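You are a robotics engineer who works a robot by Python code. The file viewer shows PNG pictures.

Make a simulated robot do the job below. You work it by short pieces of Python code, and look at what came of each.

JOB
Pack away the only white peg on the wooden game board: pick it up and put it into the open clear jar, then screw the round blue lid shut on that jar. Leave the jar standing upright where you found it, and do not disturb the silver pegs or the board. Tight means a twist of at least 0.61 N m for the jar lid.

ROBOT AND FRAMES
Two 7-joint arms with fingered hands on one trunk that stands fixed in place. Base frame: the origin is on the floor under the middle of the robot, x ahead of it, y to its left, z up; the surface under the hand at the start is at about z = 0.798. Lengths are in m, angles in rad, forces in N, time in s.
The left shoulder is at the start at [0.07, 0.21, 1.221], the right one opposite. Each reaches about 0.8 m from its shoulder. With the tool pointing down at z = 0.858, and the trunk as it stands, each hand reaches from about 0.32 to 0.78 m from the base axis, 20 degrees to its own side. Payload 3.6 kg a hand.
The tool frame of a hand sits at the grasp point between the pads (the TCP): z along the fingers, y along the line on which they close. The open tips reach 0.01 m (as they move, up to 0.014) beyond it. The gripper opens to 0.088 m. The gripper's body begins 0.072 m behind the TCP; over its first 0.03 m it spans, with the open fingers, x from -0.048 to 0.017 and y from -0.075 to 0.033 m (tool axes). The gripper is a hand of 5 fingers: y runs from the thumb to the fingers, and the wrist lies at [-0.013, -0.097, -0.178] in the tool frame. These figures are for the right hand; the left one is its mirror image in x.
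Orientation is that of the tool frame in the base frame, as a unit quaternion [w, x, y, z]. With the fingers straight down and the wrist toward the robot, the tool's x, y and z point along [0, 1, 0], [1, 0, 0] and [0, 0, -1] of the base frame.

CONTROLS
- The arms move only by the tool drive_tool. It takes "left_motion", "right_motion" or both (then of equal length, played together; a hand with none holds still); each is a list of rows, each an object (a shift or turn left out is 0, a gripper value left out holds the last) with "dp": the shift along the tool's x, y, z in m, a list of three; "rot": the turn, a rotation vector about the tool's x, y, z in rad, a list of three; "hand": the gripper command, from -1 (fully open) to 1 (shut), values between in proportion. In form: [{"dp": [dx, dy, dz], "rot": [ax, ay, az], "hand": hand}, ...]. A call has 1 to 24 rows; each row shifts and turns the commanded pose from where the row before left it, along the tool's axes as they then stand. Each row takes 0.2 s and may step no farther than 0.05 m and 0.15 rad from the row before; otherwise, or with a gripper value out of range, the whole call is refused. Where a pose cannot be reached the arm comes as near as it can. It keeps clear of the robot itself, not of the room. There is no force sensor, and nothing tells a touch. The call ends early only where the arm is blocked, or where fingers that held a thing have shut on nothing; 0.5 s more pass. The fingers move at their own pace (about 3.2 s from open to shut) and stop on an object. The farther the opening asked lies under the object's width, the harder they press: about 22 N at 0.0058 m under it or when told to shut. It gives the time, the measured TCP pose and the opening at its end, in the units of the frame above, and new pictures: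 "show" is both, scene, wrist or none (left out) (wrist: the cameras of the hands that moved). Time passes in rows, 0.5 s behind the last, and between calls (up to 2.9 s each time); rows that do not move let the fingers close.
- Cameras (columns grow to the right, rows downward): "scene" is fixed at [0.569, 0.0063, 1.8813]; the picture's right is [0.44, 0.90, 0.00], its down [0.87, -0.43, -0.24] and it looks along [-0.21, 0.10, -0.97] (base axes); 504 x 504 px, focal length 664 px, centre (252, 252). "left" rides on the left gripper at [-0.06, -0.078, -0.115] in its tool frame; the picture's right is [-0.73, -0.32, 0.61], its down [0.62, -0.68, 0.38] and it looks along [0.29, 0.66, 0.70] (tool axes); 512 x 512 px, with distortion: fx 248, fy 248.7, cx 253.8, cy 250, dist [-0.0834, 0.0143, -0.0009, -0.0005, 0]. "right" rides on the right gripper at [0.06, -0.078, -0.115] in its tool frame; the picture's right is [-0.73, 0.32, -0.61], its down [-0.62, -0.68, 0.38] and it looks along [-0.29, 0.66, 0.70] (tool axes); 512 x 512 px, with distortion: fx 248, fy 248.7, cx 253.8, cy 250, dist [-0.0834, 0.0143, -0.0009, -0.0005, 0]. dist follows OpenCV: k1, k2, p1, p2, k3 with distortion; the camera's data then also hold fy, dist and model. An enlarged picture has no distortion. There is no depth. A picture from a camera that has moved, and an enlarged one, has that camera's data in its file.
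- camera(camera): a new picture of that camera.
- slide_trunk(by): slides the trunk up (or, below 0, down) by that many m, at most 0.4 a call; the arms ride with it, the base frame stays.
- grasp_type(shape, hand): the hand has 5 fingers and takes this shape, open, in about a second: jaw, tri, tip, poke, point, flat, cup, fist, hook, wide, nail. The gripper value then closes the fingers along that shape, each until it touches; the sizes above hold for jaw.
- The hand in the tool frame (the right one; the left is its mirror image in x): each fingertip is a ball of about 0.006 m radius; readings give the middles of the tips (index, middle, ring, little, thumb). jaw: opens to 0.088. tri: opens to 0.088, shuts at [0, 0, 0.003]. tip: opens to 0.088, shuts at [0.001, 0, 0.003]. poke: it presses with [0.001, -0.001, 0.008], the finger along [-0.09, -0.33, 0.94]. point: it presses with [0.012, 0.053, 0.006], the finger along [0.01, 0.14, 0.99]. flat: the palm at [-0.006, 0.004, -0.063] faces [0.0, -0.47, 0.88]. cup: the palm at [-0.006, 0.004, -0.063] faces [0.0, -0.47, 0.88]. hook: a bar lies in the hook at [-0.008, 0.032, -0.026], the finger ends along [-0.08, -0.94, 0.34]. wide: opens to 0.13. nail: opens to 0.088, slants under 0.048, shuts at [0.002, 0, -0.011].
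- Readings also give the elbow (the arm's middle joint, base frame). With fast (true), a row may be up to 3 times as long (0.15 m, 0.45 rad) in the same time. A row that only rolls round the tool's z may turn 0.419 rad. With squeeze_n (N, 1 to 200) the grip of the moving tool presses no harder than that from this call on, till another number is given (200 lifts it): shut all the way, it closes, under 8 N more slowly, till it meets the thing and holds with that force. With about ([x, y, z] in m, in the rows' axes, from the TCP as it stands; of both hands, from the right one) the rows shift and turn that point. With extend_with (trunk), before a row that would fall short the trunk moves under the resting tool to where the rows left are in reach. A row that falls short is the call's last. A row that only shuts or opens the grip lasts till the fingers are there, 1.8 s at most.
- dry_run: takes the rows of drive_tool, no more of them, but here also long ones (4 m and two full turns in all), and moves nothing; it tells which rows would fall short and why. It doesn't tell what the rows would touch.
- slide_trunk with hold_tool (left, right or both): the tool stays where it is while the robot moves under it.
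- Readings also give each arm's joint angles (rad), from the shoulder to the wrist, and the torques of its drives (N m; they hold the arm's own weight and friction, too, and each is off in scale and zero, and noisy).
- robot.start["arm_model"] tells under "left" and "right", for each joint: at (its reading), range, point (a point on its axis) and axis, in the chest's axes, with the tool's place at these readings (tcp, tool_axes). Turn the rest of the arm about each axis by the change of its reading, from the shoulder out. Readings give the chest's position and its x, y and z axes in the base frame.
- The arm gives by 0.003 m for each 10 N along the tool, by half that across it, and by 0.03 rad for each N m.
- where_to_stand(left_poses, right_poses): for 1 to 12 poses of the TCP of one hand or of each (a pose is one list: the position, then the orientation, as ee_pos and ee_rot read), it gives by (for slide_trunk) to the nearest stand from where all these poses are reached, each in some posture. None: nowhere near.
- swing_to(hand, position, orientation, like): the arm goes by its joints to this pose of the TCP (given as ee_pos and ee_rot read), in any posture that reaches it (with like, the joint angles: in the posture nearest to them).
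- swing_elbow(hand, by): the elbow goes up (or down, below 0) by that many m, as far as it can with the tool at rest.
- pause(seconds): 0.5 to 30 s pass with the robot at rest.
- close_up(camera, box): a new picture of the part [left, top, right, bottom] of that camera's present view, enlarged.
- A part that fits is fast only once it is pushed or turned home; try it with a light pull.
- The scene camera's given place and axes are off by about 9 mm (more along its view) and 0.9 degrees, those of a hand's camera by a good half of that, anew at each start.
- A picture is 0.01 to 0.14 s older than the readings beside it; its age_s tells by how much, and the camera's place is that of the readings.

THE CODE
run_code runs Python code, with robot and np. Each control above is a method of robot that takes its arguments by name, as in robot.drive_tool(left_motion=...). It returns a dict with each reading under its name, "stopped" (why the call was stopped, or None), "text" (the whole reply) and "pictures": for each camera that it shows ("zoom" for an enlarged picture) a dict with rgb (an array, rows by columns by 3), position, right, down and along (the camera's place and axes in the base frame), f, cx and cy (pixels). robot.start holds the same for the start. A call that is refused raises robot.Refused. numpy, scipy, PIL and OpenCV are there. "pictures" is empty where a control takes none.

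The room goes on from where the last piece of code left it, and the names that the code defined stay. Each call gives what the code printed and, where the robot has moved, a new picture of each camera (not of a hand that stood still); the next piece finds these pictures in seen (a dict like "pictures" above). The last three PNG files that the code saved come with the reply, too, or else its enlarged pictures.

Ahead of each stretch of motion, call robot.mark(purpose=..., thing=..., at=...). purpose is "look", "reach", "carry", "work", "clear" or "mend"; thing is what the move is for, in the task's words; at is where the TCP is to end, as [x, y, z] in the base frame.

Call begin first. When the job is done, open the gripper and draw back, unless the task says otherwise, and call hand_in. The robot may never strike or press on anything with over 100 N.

Request:
begin()

```text
The code runs in /workdir/runs/start0.
clock: 0.0
left_ee_pos: [0.4322, 0.2128, 1.3514]
left_ee_rot: [0.0, 0.707, 0.707, 0.0]
left_finger_gap: 0.0877
left_shape: jaw
left_fingertips: [[-0.0042, 0.049, 0.002], [0.0085, 0.05, 0.0036], [0.0233, 0.0498, -0.0008], [0.0356, 0.0484, -0.0162], [-0.0003, -0.0496, 0.0007]]
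left_joint angles: [-0.096, 2.391, 0.752, 1.854, 2.091, -1.272, 0.778]
left_joint torques: [6.18, 4.28, 3.64, -4.6, -0.34, 0.39, -0.01]
left_elbow: [0.1119, 0.4053, 1.4557]
right_ee_pos: [0.5341, -0.1305, 1.3106]
right_ee_rot: [-0.002, 0.707, 0.707, -0.001]
right_finger_gap: 0.0878
right_shape: jaw
right_fingertips: [[0.0051, 0.0491, 0.0026], [-0.0093, 0.0503, 0.0029], [-0.0225, 0.0506, -0.0003], [-0.0364, 0.048, -0.0161], [0.0003, -0.0505, 0.0016]]
right_joint angles: [2.384, 0.614, -1.822, 1.609, 1.702, -1.412, 0.967]
right_joint torques: [10.78, -1.99, 4.12, -3.06, -0.44, 0.36, 0.0]
right_elbow: [0.2593, -0.3646, 1.4069]
trunk travel left (down, up): [-0.757, 0.183]
chest position: [0.0035, -0.0005, 1.2202]
chest axes: [[1.0, 0.0002, -0.0022], [-0.0002, 1.0, -0.0003], [0.0022, 0.0003, 1.0]]
at 0 s; pictures: scene, right, left
```

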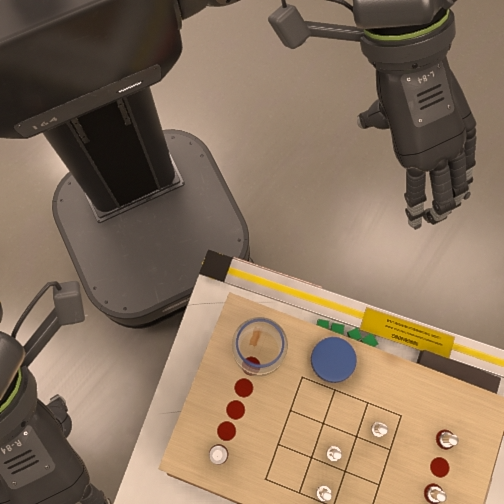

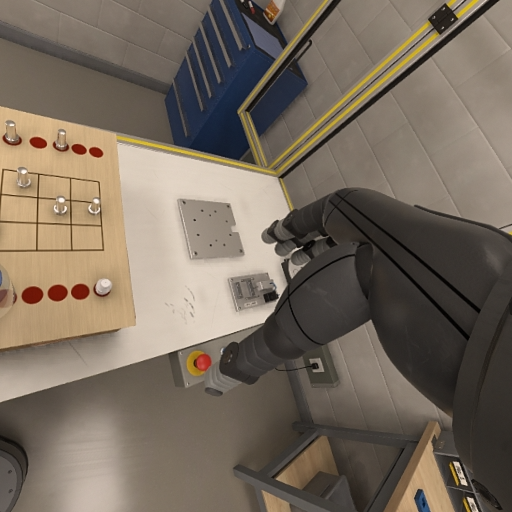

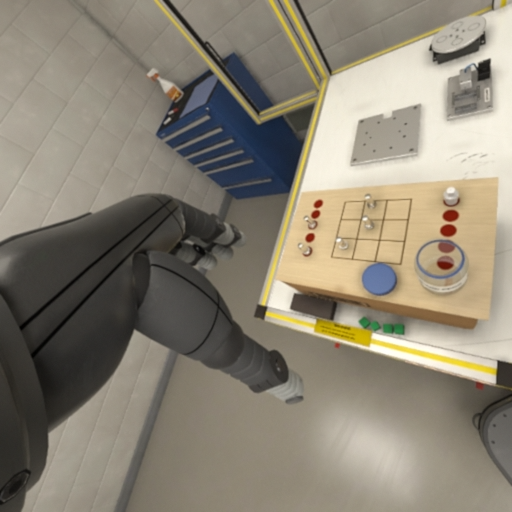

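```python
import numpy as np, json
from PIL import Image
s=robot.start
print(s.keys())
for k,v in s['pictures'].items():
    print(k,{a:(b if a!='rgb' else b.shape) for a,b in v.items()})
print(s['arm_model'])
Z={}
def cu(cam,box,name):
    r=robot.close_up(camera=cam,box=box)
    p=r['pictures']['zoom']; Z[name]=p
    Image.fromarray(p['rgb']).save(name+'.png')
    print(name,{a:(b if a!='rgb' else b.shape) for a,b in p.items()})
    return p
cu('scene',[200,290,380,470],'s1')
cu('left',[350,170,500,320],'l1')
cu('right',[0,190,160,350],'r1')
```

```text
dict_keys(['stopped', 'text', 'clock', 'left_ee_pos', 'left_ee_rot', 'left_finger_gap', 'left_shape', 'left_fingertips', 'left_joint angles', 'left_joint torques', 'left_elbow', 'right_ee_pos', 'right_ee_rot', 'right_finger_gap', 'right_shape', 'right_fingertips', 'right_joint angles', 'right_joint torques', 'right_elbow', 'trunk travel left (down, up)', 'chest position', 'chest axes', 'pictures', 'arm_model'])
scene {'position': array([0.569 , 0.0063, 1.8813]), 'right': array([0.4412, 0.8974, 0.    ]), 'down': array([ 0.8718, -0.4286, -0.2372]), 'along': array([-0.2129,  0.1047, -0.9715]), 'f': 663.9, 'cx': 252.0, 'cy': 252.0, 'age_s': 0.022, 'rgb': (504, 504, 3)}
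right {'position': array([ 0.4557, -0.0694,  1.4258]), 'right': array([ 0.3231, -0.7258,  0.6073]), 'down': array([-0.6823, -0.6233, -0.382 ]), 'along': array([ 0.6558, -0.291 , -0.6966]), 'f': 248.0, 'cx': 253.8, 'cy': 250.0, 'fy': 248.7, 'dist': array([-0.0834,  0.0143, -0.0009, -0.0005,  0.    ]), 'model': 'radial', 'age_s': 0.026, 'rgb': (512, 512, 3)}
left {'position': array([0.3529, 0.1528, 1.4666]), 'right': array([-0.3216, -0.7273, -0.6063]), 'down': array([-0.6825,  0.6219, -0.384 ]), 'along': array([ 0.6563,  0.2903, -0.6964]), 'f': 248.0, 'cx': 253.8, 'cy': 250.0, 'fy': 248.7, 'dist': array([-0.0834,  0.0143, -0.0009, -0.0005,  0.    ]), 'model': 'radial', 'age_s': 0.031, 'rgb': (512, 512, 3)}
{'left': {'at': [-0.09599, 2.39023, 0.75259, 1.85389, 2.09038, -1.27182, 0.77807], 'range': [[-1.15192, 2.96706], [-0.40143, 2.56563], [-2.56563, 2.56563], [0.03491, 2.51327], [-2.86234, 2.86234], [-1.41372, 1.41372], [-3.00197, 3.00197]], 'point': [[0.0673, 0.142, 0.0003], [0.0673, 0.21, 0.0004], [0.0736, 0.2728, 0.0673], [0.1107, 0.4048, 0.2351], [0.186, 0.3573, 0.2752], [0.3287, 0.2246, 0.3103], [0.362, 0.2246, 0.2665]], 'axis': [[0.0, -1.0, -0.0003], [0.9956, 0.0, -0.0936], [-0.0684, -0.6824, -0.7277], [0.6339, 0.5336, -0.5599], [-0.7206, 0.6704, -0.1771], [-0.5585, -0.7126, -0.4246], [-0.6048, -0.0005, 0.7964]], 'slides': [False, False, False, False, False, False, False], 'tcp': [0.4263, 0.212, 0.1328], 'tool_axes': [[-0.0006, 1.0, 0.0001], [1.0, 0.0006, 0.0037], [0.0037, 0.0001, -1.0]]}, 'right': {'at': [2.38377, 0.61401, -1.82247, 1.60832, 1.70205, -1.41162, 0.96656], 'range': [[-1.15192, 2.96706], [-0.40143, 2.56563], [-2.56563, 2.56563], [0.03491, 2.51327], [-2.86234, 2.86234], [-1.41372, 1.41372], [-3.00197, 3.00197]], 'point': [[0.0673, -0.1427, 0.0003], [0.0673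, -0.2106, 0.0002], [0.1189, -0.2637, 0.055], [0.2556, -0.3644, 0.1896], [0.3231, -0.3045, 0.227], [0.4305, -0.1436, 0.2691], [0.4638, -0.1436, 0.2253]], 'axis': [[0.0, -1.0, -0.0003], [0.7278, 0.0002, -0.6857], [0.5605, -0.5763, 0.5948], [-0.6065, 0.2034, 0.7686], [0.5424, 0.8126, 0.213], [0.6556, -0.5681, 0.4974], [0.6046, 0.0003, -0.7965]], 'slides': [False, False, False, False, False, False, False], 'tcp': [0.528, -0.1309, 0.0917], 'tool_axes': [[-0.0002, 1.0, 0.0003], [1.0, 0.0002, 0.0035], [0.0035, 0.0003, -1.0]]}}
s1 {'position': array([0.569 , 0.0063, 1.8813]), 'right': array([0.4412, 0.8974, 0.    ]), 'down': array([ 0.8718, -0.4286, -0.2372]), 'along': array([-0.2129,  0.1047, -0.9715]), 'f': 1858.8, 'cx': 145.6, 'cy': -106.4, 'age_s': 0.022, 'rgb': (504, 504, 3)}
l1 {'position': array([0.3529, 0.1528, 1.4666]), 'right': array([-0.3216, -0.7273, -0.6063]), 'down': array([-0.6825,  0.6219, -0.384 ]), 'along': array([ 0.6563,  0.2903, -0.6964]), 'f': 739.8, 'cx': -291.0, 'cy': 271.2, 'age_s': 0.031, 'rgb': (512, 512, 3)}
r1 {'position': array([ 0.4557, -0.0694,  1.4258]), 'right': array([ 0.3231, -0.7258,  0.6073]), 'down': array([-0.6823, -0.6233, -0.382 ]), 'along': array([ 0.6558, -0.291 , -0.6966]), 'f': 689.9, 'cx': 776.1, 'cy': 193.0, 'age_s': 0.026, 'rgb': (512, 512, 3)}
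at 0 s; pictures: s1.png, l1.png, r1.png
```

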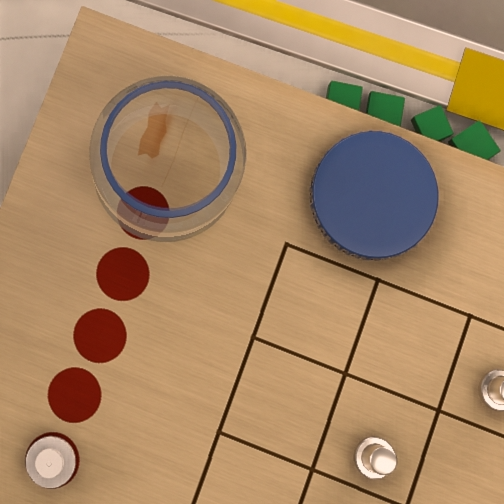

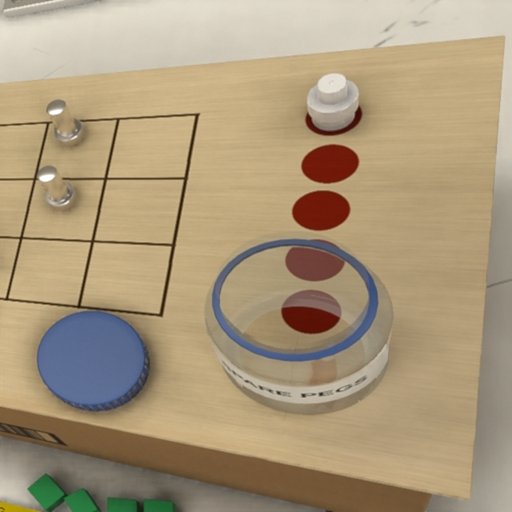

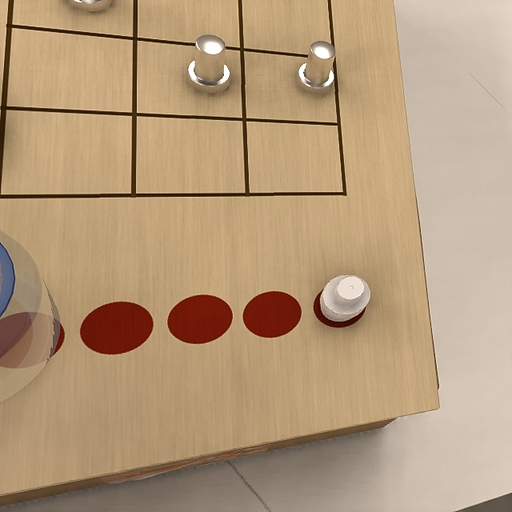

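```python
cu('scene',[218,305,302,389],'s_jar')
cu('scene',[292,317,376,401],'s_lid')
cu('scene',[180,410,264,494],'s_peg')
```

```text
s_jar {'position': array([0.569 , 0.0063, 1.8813]), 'right': array([0.4412, 0.8974, 0.    ]), 'down': array([ 0.8718, -0.4286, -0.2372]), 'along': array([-0.2129,  0.1047, -0.9715]), 'f': 3983.2, 'cx': 204.0, 'cy': -318.0, 'age_s': 0.022, 'rgb': (504, 504, 3)}
s_lid {'position': array([0.569 , 0.0063, 1.8813]), 'right': array([0.4412, 0.8974, 0.    ]), 'down': array([ 0.8718, -0.4286, -0.2372]), 'along': array([-0.2129,  0.1047, -0.9715]), 'f': 3983.2, 'cx': -240.0, 'cy': -390.0, 'age_s': 0.022, 'rgb': (504, 504, 3)}
s_peg {'position': array([0.569 , 0.0063, 1.8813]), 'right': array([0.4412, 0.8974, 0.    ]), 'down': array([ 0.8718, -0.4286, -0.2372]), 'along': array([-0.2129,  0.1047, -0.9715]), 'f': 3983.2, 'cx': 432.0, 'cy': -948.0, 'age_s': 0.022, 'rgb': (504, 504, 3)}
at 0 s; pictures: s_jar.png, s_lid.png, s_peg.png
```

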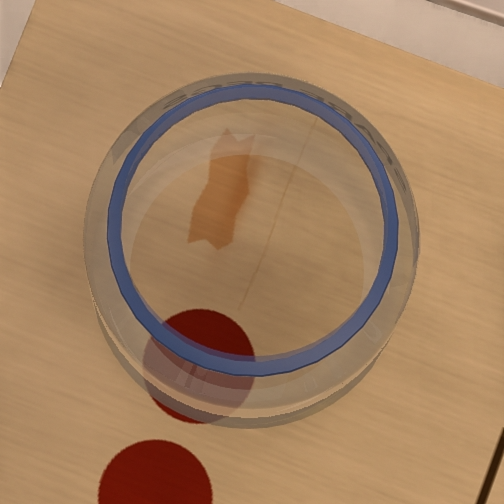

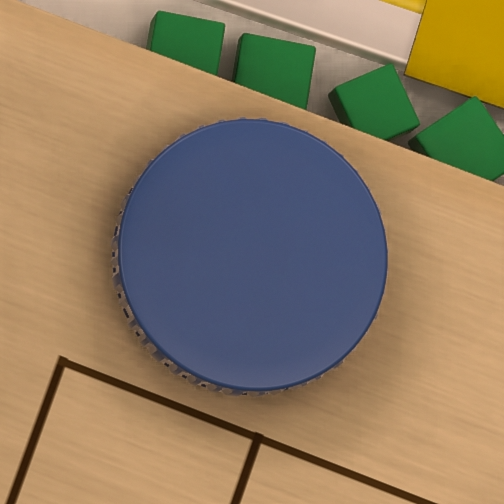

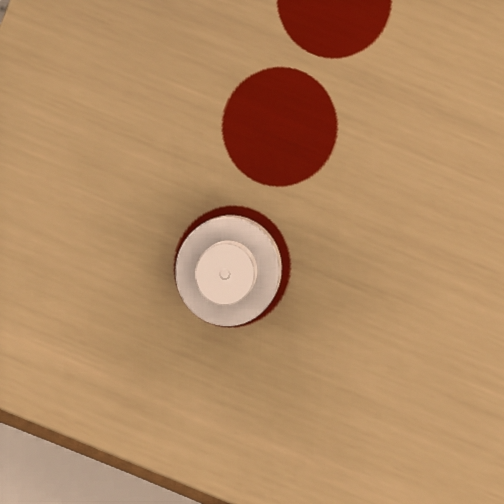

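```python
cu('left',[398,222,484,308],'l_jar')
cu('left',[338,235,424,321],'l_lid')
cu('left',[410,160,496,246],'l_peg')
```

```text
l_jar {'position': array([0.3529, 0.1528, 1.4666]), 'right': array([-0.3216, -0.7273, -0.6063]), 'down': array([-0.6825,  0.6219, -0.384 ]), 'along': array([ 0.6563,  0.2903, -0.6964]), 'f': 1266.7, 'cx': -759.2, 'cy': 171.7, 'age_s': 0.031, 'rgb': (512, 512, 3)}
l_lid {'position': array([0.3529, 0.1528, 1.4666]), 'right': array([-0.3216, -0.7273, -0.6063]), 'down': array([-0.6825,  0.6219, -0.384 ]), 'along': array([ 0.6563,  0.2903, -0.6964]), 'f': 1358.4, 'cx': -466.3, 'cy': 94.6, 'age_s': 0.031, 'rgb': (512, 512, 3)}
l_peg {'position': array([0.3529, 0.1528, 1.4666]), 'right': array([-0.3216, -0.7273, -0.6063]), 'down': array([-0.6825,  0.6219, -0.384 ]), 'along': array([ 0.6563,  0.2903, -0.6964]), 'f': 1232.1, 'cx': -803.3, 'cy': 508.6, 'age_s': 0.031, 'rgb': (512, 512, 3)}
at 0 s; pictures: l_jar.png, l_lid.png, l_peg.png
```

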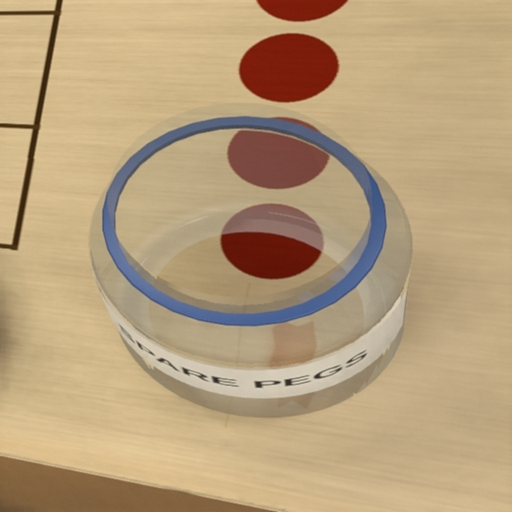

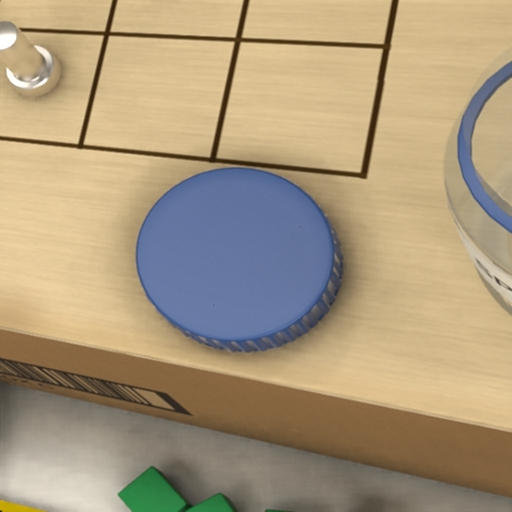

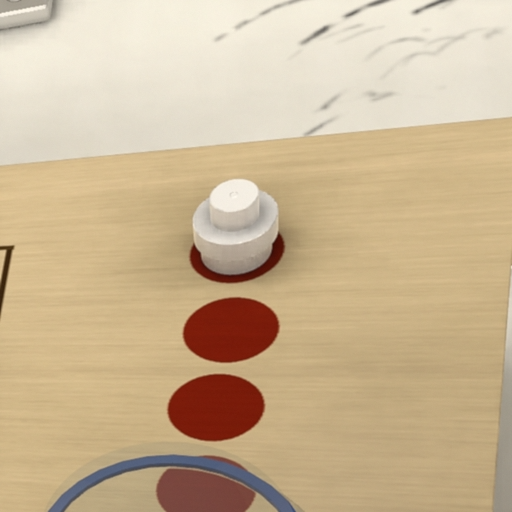

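```python
cu('right',[60,245,146,331],'r_peg')
cu('right',[0,100,250,350],'r_all')
cu('left',[260,150,512,402],'l_all')
```

```text
r_peg {'position': array([ 0.4557, -0.0694,  1.4258]), 'right': array([ 0.3231, -0.7258,  0.6073]), 'down': array([-0.6823, -0.6233, -0.382 ]), 'along': array([ 0.6558, -0.291 , -0.6966]), 'f': 1321.2, 'cx': 1094.9, 'cy': 40.5, 'age_s': 0.026, 'rgb': (512, 512, 3)}
r_all {'position': array([ 0.4557, -0.0694,  1.4258]), 'right': array([ 0.3231, -0.7258,  0.6073]), 'down': array([-0.6823, -0.6233, -0.382 ]), 'along': array([ 0.6558, -0.291 , -0.6966]), 'f': 457.1, 'cx': 518.9, 'cy': 307.1, 'age_s': 0.026, 'rgb': (512, 512, 3)}
l_all {'position': array([0.3529, 0.1528, 1.4666]), 'right': array([-0.3216, -0.7273, -0.6063]), 'down': array([-0.6825,  0.6219, -0.384 ]), 'along': array([ 0.6563,  0.2903, -0.6964]), 'f': 448.3, 'cx': -11.3, 'cy': 201.2, 'age_s': 0.031, 'rgb': (512, 512, 3)}
at 0 s; pictures: r_peg.png, r_all.png, l_all.png
```

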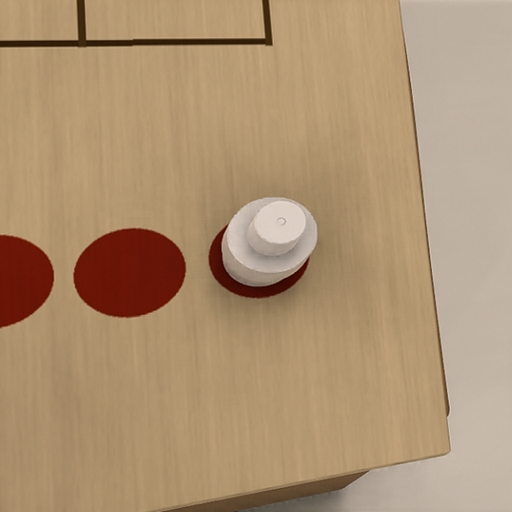

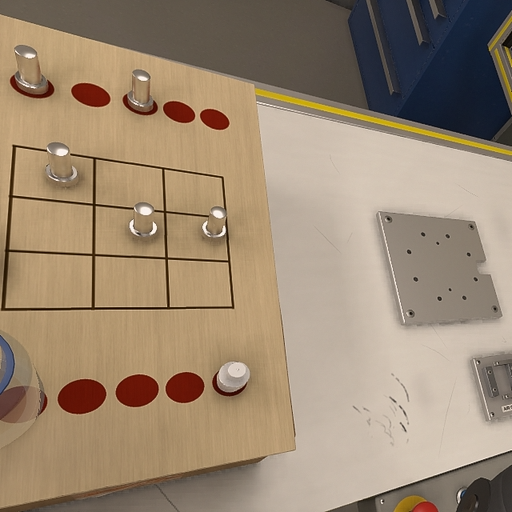

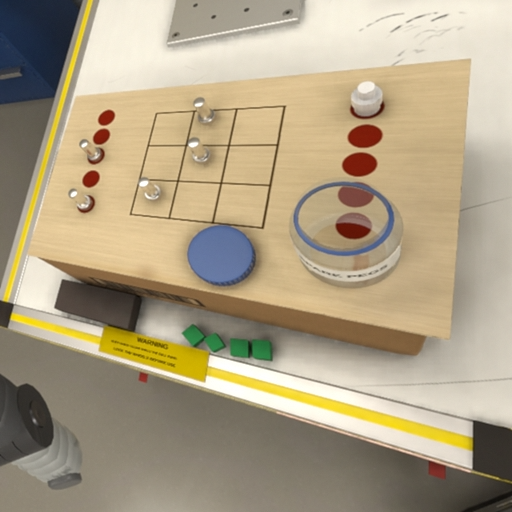

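```python
import cv2
from scipy.spatial.transform import Rotation as Rot
from scipy.optimize import least_squares
def nrm(p,uv):
    u,v=uv
    if 'dist' in p and p['dist'] is not None:
        K=np.array([[p['f'],0,p['cx']],[0,p['fy'],p['cy']],[0,0,1]])
        x=cv2.undistortPoints(np.array([[[u,v]]],float),K,np.array(p['dist']))[0,0]
        return np.array([x[0],x[1],1])
    return np.array([(u-p['cx'])/p['f'],(v-p['cy'])/p['f'],1])
def CR(p): return np.array([p['right'],p['down'],p['along']]).T
def ray(p,uv):
    d=CR(p)@nrm(p,uv); return np.array(p['position']),d/np.linalg.norm(d)
def tri(obs):
    A=np.zeros((3,3));b=np.zeros(3);rs=[]
    for p,uv in obs:
        if isinstance(p,str):p=Z[p]
        o,d=ray(p,uv);M=np.eye(3)-np.outer(d,d);A+=M;b+=M@o;rs.append((o,M))
    x=np.linalg.solve(A,b)
    return x,[round(np.linalg.norm(M@(x-o)),4) for o,M in rs]
def onz(p,uv,z):
    if isinstance(p,str):p=Z[p]
    o,d=ray(p,uv);return o+d*(z-o[2])/d[2]
np.set_printoptions(precision=4,suppress=True)
print('peg top',tri([('s_peg',(224.5,274)),('l_peg',(234,195.5)),('r_peg',(281,221.5))]))
print('circle4',tri([('s_peg',(280,126.5)),('l_peg',(231,329.5)),('r_peg',(130,272))]))
print('grid corner',tri([('s_lid',(62,360)),('l_lid',(365,175)),('r_all',(3,309))]))
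print('grid corner far',tri([('l1',(198,114)),('r_peg',(270,42))]))
print('lid',tri([('s_lid',(253,254)),('l_lid',(236,254))]))
print('jar',tri([('s_jar',(253,230)),('l_jar',(245,220))]))
```

```text
peg top (array([ 0.5932, -0.0497,  0.9976]), [np.float64(0.0067), np.float64(0.0037), np.float64(0.0073)])
circle4 (array([ 0.5705, -0.0272,  0.9614]), [np.float64(0.0074), np.float64(0.0041), np.float64(0.0077)])
grid corner (array([0.5508, 0.0973, 0.9658]), [np.float64(0.0092), np.float64(0.0051), np.float64(0.0075)])
grid corner far (array([ 0.6421, -0.0029,  0.9744]), [np.float64(0.0036), np.float64(0.0036)])
lid (array([0.5538, 0.1442, 0.9469]), [np.float64(0.0025), np.float64(0.0025)])
jar (array([0.4937, 0.0547, 1.0201]), [np.float64(0.0003), np.float64(0.0003)])
at 0 s; pictures: none, as the robot has not moved
```

```python
def proj(p,X):
    if isinstance(p,str):p=Z[p]
    X=np.atleast_2d(X); c=(X-np.array(p['position']))@CR(p)
    x=c[:,0]/c[:,2];y=c[:,1]/c[:,2]
    if 'dist' in p and p['dist'] is not None:
        k1,k2,p1,p2,k3=p['dist'];r2=x*x+y*y;f=1+k1*r2+k2*r2**2+k3*r2**3
        xd=x*f+2*p1*x*y+p2*(r2+2*x*x);yd=y*f+p1*(r2+2*y*y)+2*p2*x*y
        return np.stack([xd*p['f']+p['cx'],yd*p['fy']+p['cy']],1)
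    return np.stack([x*p['f']+p['cx'],y*p['f']+p['cy']],1)
def cuq(cam,box,name):
    r=robot.close_up(camera=cam,box=[int(b) for b in box]); Z[name]=r['pictures']['zoom']; return Z[name]
cuq('scene',[150,254,400,504],'sA');cuq('scene',[304,304,504,504],'sB')
def rect(p,z,x0=0.4,x1=0.9,y0=-0.15,y1=0.4,res=0.0006):
    if isinstance(p,str):p=Z[p]
    xs=np.arange(x1,x0,-res);ys=np.arange(y1,y0,-res)
    X,Y=np.meshgrid(xs,ys,indexing='ij')
    uv=proj(p,np.stack([X.ravel(),Y.ravel(),np.full(X.size,z)],1))-0.5
    return cv2.remap(p['rgb'],uv[:,0].reshape(X.shape).astype('f4'),uv[:,1].reshape(X.shape).astype('f4'),cv2.INTER_LINEAR)
a=rect('sA',0.965);b=rect('sB',0.965);a=np.where(b>0,b,a)
Image.fromarray(a).save('a.png');Image.fromarray(rect('l_all',0.965)).save('b.png');Image.fromarray(rect('r_all',0.965)).save('c.png')
```

```text
at 0 s; pictures: a.png, b.png, c.png
```

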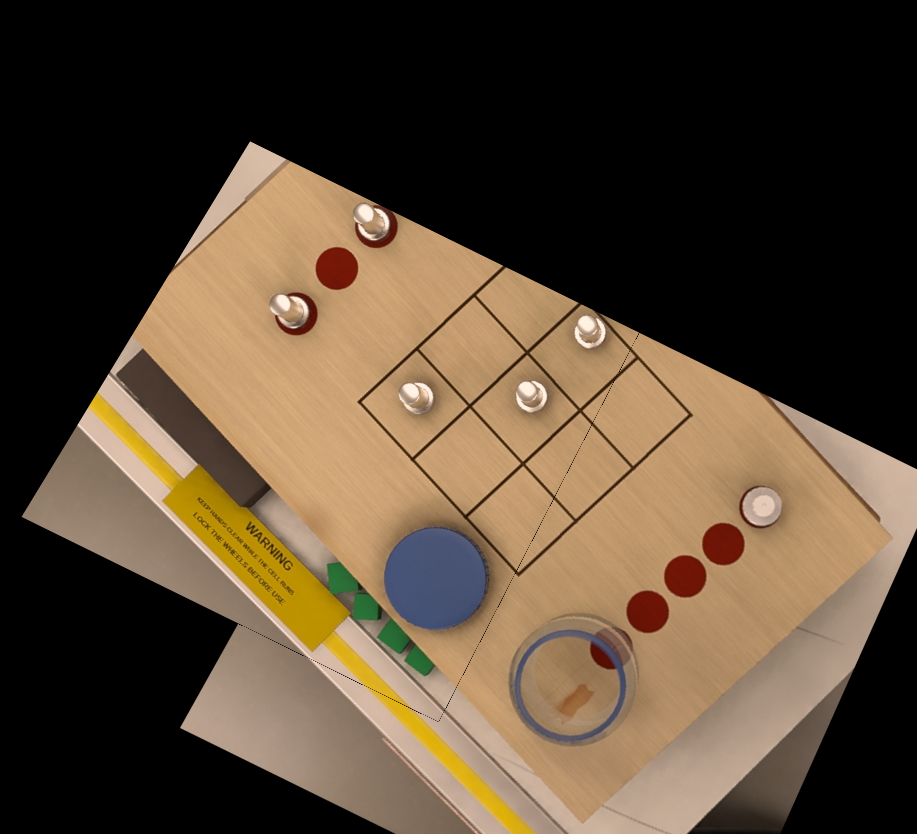

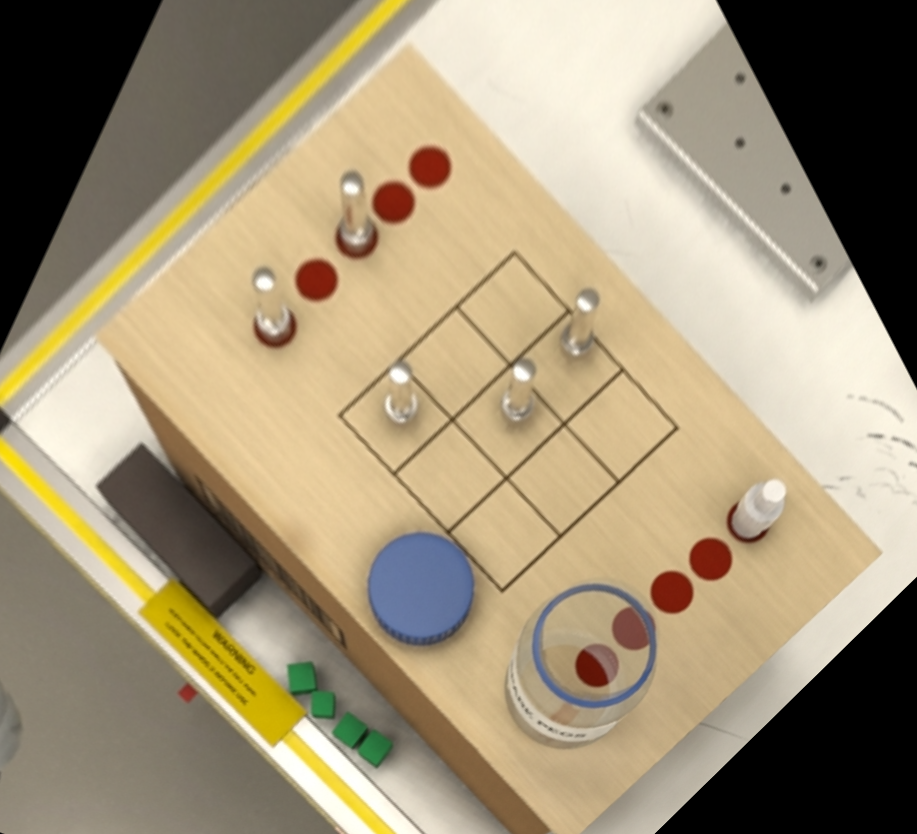

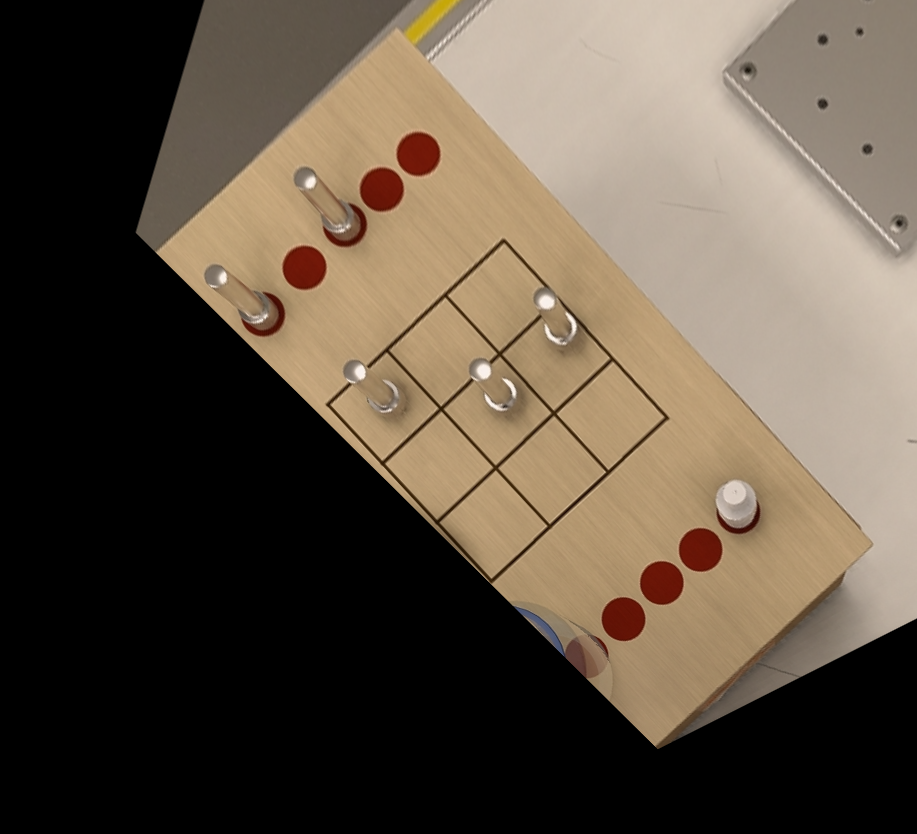

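```python
def rp(c,r,z=0.965): return np.array([0.9-r*0.0006,0.4-c*0.0006,z])
c00,c30,c33,c03=rp(502,590),rp(678,428),rp(514,252),rp(340,415)
F={}
for i in range(4):
    for j in range(4):
        a,b=i/3,j/3
        F[f'g{i}{j}']=c00*(1-a)*(1-b)+c30*a*(1-b)+c33*a*b+c03*(1-a)*b
for n,cr in dict(c4=(710,559),c3=(672,592),c2=(633,628),d2=(317,280),d4=(394,202),d5=(430,167)).items(): F[n]=rp(*cr)
eu=(c30-c00);eu/=np.linalg.norm(eu);ev=np.array([-eu[1],eu[0],0])
def patch(p,X,h=0.018,res=0.0001):
    t=np.arange(-h,h+res/2,res);A,B=np.meshgrid(t,t,indexing='ij')
    P=X+A.reshape(-1,1)*eu+B.reshape(-1,1)*ev
    uv=proj(p,P)-0.5
    return cv2.remap(p['rgb'],uv[:,0].reshape(A.shape).astype('f4'),uv[:,1].reshape(A.shape).astype('f4'),cv2.INTER_LINEAR),t
def detect(p,X,n):
    im,t=patch(p,X);f=im.astype(float)
    if n[0]!='g':
        g=cv2.GaussianBlur(f[...,1],(0,0),2);c=len(t)//2
        pts=[]
        for a in np.linspace(0,2*np.pi,72,endpoint=False):
            rr=np.arange(70,178,1.);ii=c+rr*np.cos(a);jj=c+rr*np.sin(a)
            v=cv2.remap(g.astype('f4'),jj[None].astype('f4'),ii[None].astype('f4'),cv2.INTER_LINEAR)[0]
            if v[0]>70 or v[0]<2 or v.max()<v[0]+35: continue
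            k=np.argmax(v>(v[0]+v.max())/2);pts.append([rr[k]*np.cos(a),rr[k]*np.sin(a)])
        if len(pts)<50: return None,im
        pts=np.array(pts)
        r=least_squares(lambda q:np.hypot(*(pts-q[:2]).T)-q[2],[0,0,125],loss='cauchy',f_scale=1)
        if np.mean(abs(r.fun)<2.5)<0.8 or not 115<r.x[2]<140: return None,im
        return X+(eu*r.x[0]+ev*r.x[1])*1e-4,im
    i,j=int(n[1]),int(n[2]);g=f[...,:2].mean(2)
    def line(g,sides):
        out=[]
        for s in sides:
            for d in np.arange(0.005,0.0155,0.001):
                k=np.argmin(abs(t-s*d));pr=g[k-5:k+5].mean(0)
                w=abs(t)<0.0065;pr=pr[w];tt=t[w]
                if pr.min()<3: continue
                bg=np.median(pr);m=np.argmin(cv2.GaussianBlur(pr[None],(0,0),4)[0])
                if m<18 or m>len(pr)-19 or pr[m]>0.72*bg: continue
                if abs(pr[m-18]-pr[m+18])>0.12*bg: continue
                ww=np.clip(bg*0.85-pr[m-18:m+19],0,None);out.append((s*d,(ww*tt[m-18:m+19]).sum()/ww.sum()))
        if len(out)<6: return None
        o=np.array(out);md=np.median(o[:,1]);o=o[abs(o[:,1]-md)<0.0004]
        if len(o)<6: return None
        return o[:,1].mean()
    b=line(g,[s for s in(-1,1) if 0<=i+s<=3]);a=line(g.T,[s for s in(-1,1) if 0<=j+s<=3])
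    if a is None or b is None: return None,im
    return X+eu*a+ev*b,im
COR={k:np.zeros(6) for k in('scene','left','right')}
def cor(p,cam,c=None):
    c=COR[cam] if c is None else c
    R=CR(p);U,_,Vt=np.linalg.svd(R);R=U@Vt
    q=dict(p);q['position']=np.array(p['position'])+R@c[:3];R2=R@Rot.from_rotvec(c[3:]).as_matrix()
    q['right'],q['down'],q['along']=R2.T;return q
OBS=[] # (cam, pose dict, name, normalized xy, sigma, tag)
def pose_of(p): return {k:np.array(p[k]) for k in('position','right','down','along')}
def addobs(cam,p,n,uv,sig,tag):
    if isinstance(p,str):p=Z[p]
    OBS.append((cam,pose_of(p),n,nrm(p,uv)[:2],sig,tag))
for cam,pn,l in [('scene','sA',dict(g00=(519,574),g30=(691,415),g03=(360,402),c4=(723,544),d2=(337,268))),('left','l_all',dict(g00=(502,590),g30=(678,428),g03=(340,415),g33=(514,252),c4=(710,559),d2=(317,280))),('right','r_all',dict(g00=(492,581),g30=(668,418),g03=(329,405),g33=(503,240),c4=(700,550),d2=(304,267)))]:
    for n,cr in l.items(): addobs(cam,pn,n,proj(pn,rp(*cr))[0],0.001,'rough')
G={} # free 3D points
ZB=0.965
def BA(verbose=True):
    global ZB
    names=sorted({o[2] for o in OBS if o[2] in F});gn=sorted({o[2] for o in OBS if o[2] in G})
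    tags=sorted({(o[0],o[5]) for o in OBS if o[0]!='scene'})
    cams=['scene','left','right']
    x0=np.concatenate([COR[c] for c in cams]+[[ZB]]+[F[n][:2] for n in names]+[G[n] for n in gn]+[np.zeros(6*len(tags))])
    o1=19+2*len(names);o2=o1+3*len(gn)
    pri=np.array([.006,.006,.01,.009,.009,.009]+[.0035,.0035,.005,.005,.005,.005]*2)
    ci=np.array([cams.index(o[0]) for o in OBS]);P=np.array([o[1]['position'] for o in OBS])
    R=Rot.from_matrix(np.array([CR(o[1]) for o in OBS]));uv=np.array([o[3] for o in OBS]);sg=np.array([o[4] for o in OBS])
    ti=np.array([tags.index((o[0],o[5])) if o[0]!='scene' else len(tags) for o in OBS]);al=names+gn;pi=np.array([al.index(o[2]) for o in OBS])
    def fun(x):
        C=x[:18].reshape(3,6)[ci]+np.vstack([x[o2:].reshape(-1,6),np.zeros(6)])[ti]
        X=np.vstack([np.c_[x[19:o1].reshape(-1,2),np.full(len(names),x[18])],x[o1:o2].reshape(-1,3)])[pi]
        c=Rot.from_rotvec(C[:,3:]).inv().apply(R.inv().apply(X-P)-C[:,:3])
        r=(c[:,:2]/c[:,2:]-uv)/sg[:,None]
        return np.concatenate([r.ravel(),x[:18]/pri,(x[o2:].reshape(-1,6)/np.array([.0005]*3+[.0015]*3)).ravel()])
    r=least_squares(fun,x0,x_scale=0.001);x=r.x
    for i,c in enumerate(cams):COR[c]=x[6*i:6*i+6]
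    ZB=x[18];sh=np.mean([np.r_[x[19+2*i:21+2*i],ZB]-F[n] for i,n in enumerate(names)],0)
    for n in F:
        if n not in names:F[n]=F[n]+sh
    for i,n in enumerate(names):F[n]=np.r_[x[19+2*i:21+2*i],ZB]
    for i,n in enumerate(gn):G[n]=x[o1+3*i:o1+3*i+3]
    sd=np.sqrt(np.diag(np.linalg.inv(r.jac.T@r.jac)))
    res=r.fun[:2*len(OBS)].reshape(-1,2)
    global TAGC
    TAGC={t:x[o2+6*i:o2+6*i+6] for i,t in enumerate(tags)}
    if verbose:
        print('ZB',ZB,'sd z,xy',sd[18],sd[19:21],'rms',np.sqrt((res**2).mean()),'n',len(OBS));print(COR);print('g00',F['g00'])
        for o,e in zip(OBS,res):
            if np.hypot(*e)>3.5:print('big',o[0],o[2],o[5],e)
BA()
def scan(cam,tag,sig=0.0004):
    full=robot.camera(camera=cam)['pictures'][cam];Z[tag+cam]=full;W=full['rgb'].shape[0];ims=[];got=[]
    for n,X in F.items():
        q=cor(full,cam)
        if (X-q['position'])@q['along']<0.03: continue
        uv=proj(q,X)[0]
        if uv.min()<8 or uv.max()>W-8: continue
        e=proj(q,np.array([X+0.019*(a*eu+b*ev) for a in(-1,1) for b in(-1,1)]));h=int(min(250,max(43,abs(e-uv).max()+2)))
        l=int(np.clip(uv[0]-h,0,W-2*h));t=int(np.clip(uv[1]-h,0,W-2*h))
        p=cuq(cam,[l,t,l+2*h,t+2*h],'tmp');q=cor(p,cam)
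        Y,im=detect(q,X,n)
        if Y is not None: Y,im=detect(q,Y,n)
        if Y is None: continue
        addobs(cam,p,n,proj(q,Y)[0],sig,tag);got.append(n)
        im=im.copy();cv2.drawMarker(im,(180,180),(0,255,0),cv2.MARKER_TILTED_CROSS,40,3);ims.append(cv2.resize(im,(120,120)))
    print(cam,tag,got)
    while len(ims)%8 or not ims:ims.append(np.zeros((120,120,3),'u1'))
    Image.fromarray(np.vstack([np.hstack(ims[i:i+8]) for i in range(0,len(ims),8)])).save(f'scan_{cam}.png')
for cam in('scene','left','right'):scan(cam,'t0',0.0002 if cam=='scene' else 0.0004)
OBS=[o for o in OBS if o[5]!='rough']
BA()
```

```text
ZB 0.9748732703427836 sd z,xy 0.009796988505562447 [0.0044 0.0031] rms 0.23043941848291408 n 17
{'scene': array([ 0.0017, -0.0055, -0.0051,  0.0096,  0.0046, -0.0022]), 'left': array([ 0.0004, -0.0019,  0.0025,  0.0019, -0.0029, -0.0004]), 'right': array([-0.0005,  0.0009,  0.0001, -0.0034, -0.0013, -0.0017])}
g00 [0.5466 0.0997 0.9749]
scene t0 ['g00', 'g01', 'g02', 'g03', 'g10', 'g11', 'g12', 'g13', 'g20', 'g21', 'g22', 'g23', 'g30', 'g31', 'c4', 'c3', 'c2', 'd2']
left t0 ['g00', 'g01', 'g02', 'g03', 'g10', 'g11', 'g12', 'g20', 'g21', 'g22', 'g23', 'g30', 'g31', 'g32', 'g33', 'c4', 'c3', 'd2', 'd4', 'd5']
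right t0 ['g10', 'g11', 'g12', 'g13', 'g20', 'g21', 'g22', 'g23', 'g30', 'g31', 'g33', 'c4', 'c3', 'c2', 'd2', 'd4', 'd5']
ZB 0.9747072880020955 sd z,xy 0.009017765722849892 [0.0038 0.0027] rms 0.1532516008902816 n 55
{'scene': array([ 0.0021, -0.0055, -0.0052,  0.0107,  0.0038, -0.0025]), 'left': array([-0.0002, -0.0024,  0.0028,  0.0001, -0.0015,  0.0012]), 'right': array([-0.0009,  0.0017, -0.    , -0.0029, -0.002 , -0.0019])}
g00 [0.5456 0.1004 0.9747]
at 0 s; pictures: scan_scene.png, scan_left.png, scan_right.png
```

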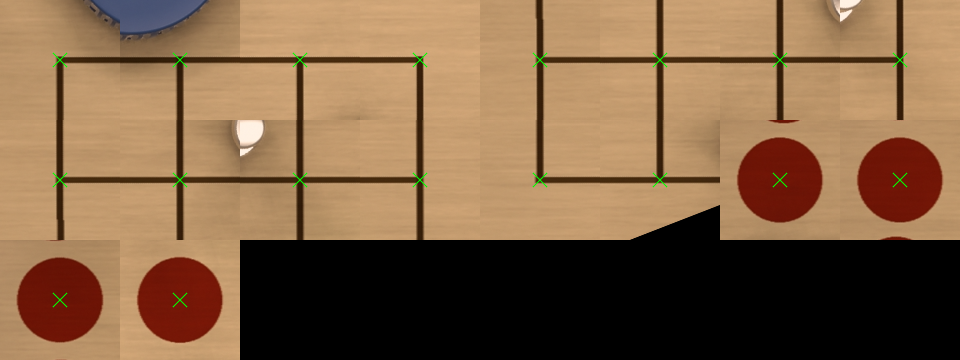

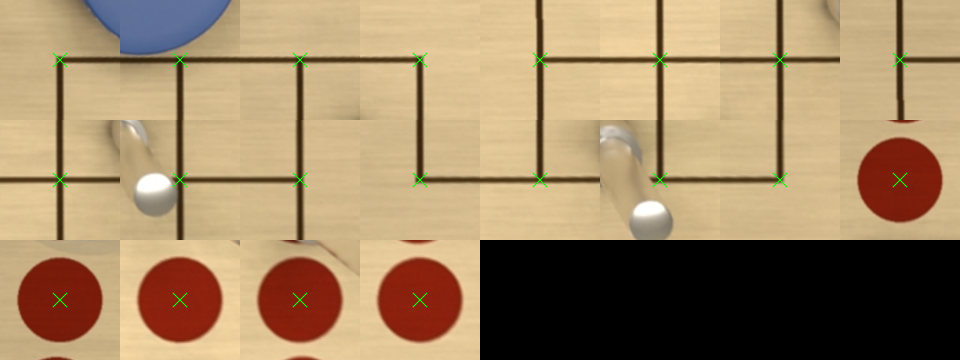

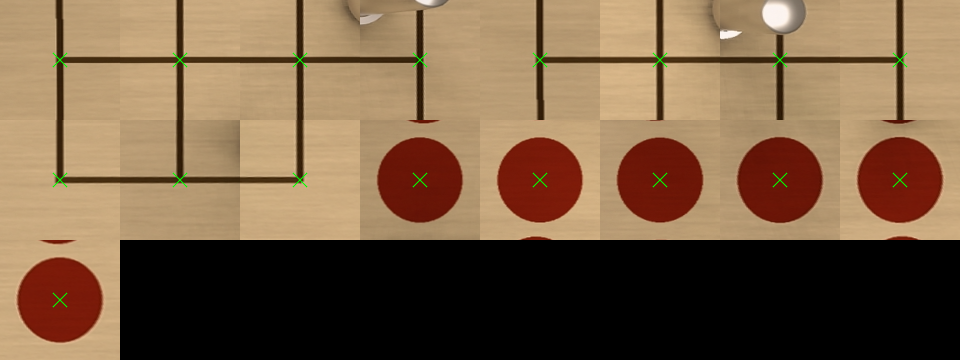

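```python
CAM={'s':'scene','l':'left','r':'right'}
def C_(n): return cor(Z[n],CAM[n[0]])
def tri2(obs): return tri([(C_(n),uv) for n,uv in obs])
print('peg top',tri2([('s_peg',(224.5,274)),('l_peg',(234,195.5)),('r_peg',(281,221.5))]))
def circ(c,r,n=90):
    a=np.linspace(0,2*np.pi,n);return np.array(c)+np.stack([r*np.cos(a),r*np.sin(a),0*a],1)
def bluecont(n,near):
    f=Z[n]['rgb'].astype(int);m=((f[...,2]-f[...,0])>8).astype('u1')
    cs,h=cv2.findContours(m,cv2.RETR_CCOMP,cv2.CHAIN_APPROX_NONE)
    cs=[c[:,0,:]+0.5 for c in cs if len(c)>200 and np.linalg.norm(c[:,0,:].mean(0)-near)<40];return cs
def fitc(p,pts,z):
    P=np.array([onz(p,u,z)[:2] for u in pts[::4]])
    r=least_squares(lambda q:np.hypot(*(P-q[:2]).T)-q[2],np.r_[P.mean(0),0.03],loss='cauchy',f_scale=0.0003);return r.x
for z in np.arange(1.01,1.04,0.005):
    print(round(z,3),[fitc(C_('s_jar'),c,z) for c in bluecont('s_jar',(253,230))],[fitc(C_('l_jar'),c,z) for c in bluecont('l_jar',(245,220))])
lp=np.array([(136,256),(145,220),(170,188),(200,173),(240,167),(280,177),(312,200),(330,228),(335,256),(326,288),(300,320),(270,336),(235,341),(195,334),(165,315),(144,288)]*4)
lp=np.repeat(lp[:16],4,0)
for z in np.arange(0.975,1.0,0.005):
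    print(round(z,3),[fitc(C_('s_lid'),c,z) for c in bluecont('s_lid',(253,254))],fitc(C_('l_lid'),lp,z))
print(np.linalg.norm(F['g00']-F['g30']),np.linalg.norm(F['g00']-F['g03']))
```

```text
peg top (array([ 0.5862, -0.0441,  1.0104]), [np.float64(0.0001), np.float64(0.0002), np.float64(0.0003)])
1.01 [array([0.4826, 0.0671, 0.0318]), array([0.4825, 0.0672, 0.0291])] [array([0.5018, 0.0538, 0.0336]), array([0.5022, 0.0537, 0.0304])]
1.015 [array([0.4831, 0.0668, 0.0316]), array([0.483 , 0.0669, 0.0289])] [array([0.5002, 0.0549, 0.0332]), array([0.5006, 0.0548, 0.0301])]
1.02 [array([0.4836, 0.0665, 0.0315]), array([0.4835, 0.0666, 0.0288])] [array([0.4986, 0.056 , 0.0329]), array([0.499 , 0.0559, 0.0298])]
1.025 [array([0.4841, 0.0661, 0.0313]), array([0.484 , 0.0662, 0.0286])] [array([0.4971, 0.0571, 0.0325]), array([0.4974, 0.057 , 0.0294])]
1.03 [array([0.4845, 0.0658, 0.0311]), array([0.4844, 0.0659, 0.0284])] [array([0.4955, 0.0582, 0.0321]), array([0.4958, 0.0581, 0.0291])]
1.035 [array([0.485 , 0.0655, 0.0309]), array([0.4849, 0.0656, 0.0283])] [array([0.4939, 0.0592, 0.0318]), array([0.4942, 0.0591, 0.0288])]
1.04 [array([0.4855, 0.0652, 0.0307]), array([0.4854, 0.0653, 0.0281])] [array([0.4923, 0.0603, 0.0314]), array([0.4926, 0.0602, 0.0284])]
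0.975 [array([0.5433, 0.1502, 0.0305])] [0.5489 0.1478 0.031 ]
0.98 [array([0.5435, 0.1495, 0.0303])] [0.547  0.1479 0.0307]
0.985 [array([0.5436, 0.1487, 0.0302])] [0.545  0.1479 0.0304]
0.99 [array([0.5437, 0.1479, 0.03  ])] [0.543  0.148  0.0301]
0.995 [array([0.5439, 0.1472, 0.0298])] [0.5411 0.148  0.0298]
1.0 [array([0.544 , 0.1464, 0.0297])] [0.5391 0.1481 0.0294]
0.14052559116816893 0.14070435384023244
at 0 s; pictures: none, as the robot has not moved
```

```python
for z in [1.054,1.056,1.058]:
    print(round(z,3),[fitc(C_('s_jar'),c,z) for c in bluecont('s_jar',(253,230))],[fitc(C_('l_jar'),c,z) for c in bluecont('l_jar',(245,220))])
def overlay(n,curves,sc=2,p=None):
    p=C_(n) if p is None else p
    im=cv2.resize(p['rgb'],None,fx=sc,fy=sc,interpolation=cv2.INTER_CUBIC)
    cols=[(0,255,0),(255,0,255),(0,255,255),(255,255,0),(255,0,0),(0,0,255)]
    for i,c in enumerate(curves):
        for u in proj(p,c)*sc:
            if abs(u).max()<5000: cv2.circle(im,(int(u[0]),int(u[1])),1,cols[i%6],-1)
    return im
J=np.array([0.487,0.064]);L=np.array([0.5437,0.148]);Pg=np.array([0.5862,-0.0441])
cv=[circ([*J,1.0565],0.030),circ([*J,ZB],0.036),circ([*J,ZB+0.06],0.036)]
Image.fromarray(np.hstack([overlay('s_jar',cv)[:1008],overlay('l_jar',cv)[:1008]])).save('a.png')
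cv=[circ([*L,0.9885],0.030),circ([*L,ZB],0.030)]
Image.fromarray(np.hstack([overlay('s_lid',cv)[:1008],overlay('l_lid',cv)[:1008]])).save('b.png')
cv=[circ([*Pg,1.0104],0.007,30),circ([*Pg,ZB],0.010,30),circ([*Pg,ZB+0.024],0.0112,30)]
Image.fromarray(np.hstack([overlay(n,cv,4)[600:1400,600:1400] for n in('s_peg','l_peg','r_peg')])).save('c.png')
```

```text
1.054 [array([0.4868, 0.0643, 0.0302]), array([0.4867, 0.0644, 0.0276])] [array([0.4878, 0.0633, 0.0304]), array([0.4881, 0.0632, 0.0275])]
1.056 [array([0.487 , 0.0641, 0.0302]), array([0.4869, 0.0642, 0.0276])] [array([0.4872, 0.0638, 0.0302]), array([0.4875, 0.0637, 0.0274])]
1.058 [array([0.4872, 0.064 , 0.0301]), array([0.4871, 0.0641, 0.0275])] [array([0.4865, 0.0642, 0.0301]), array([0.4868, 0.0641, 0.0272])]
at 0 s; pictures: none, as the robot has not moved
```

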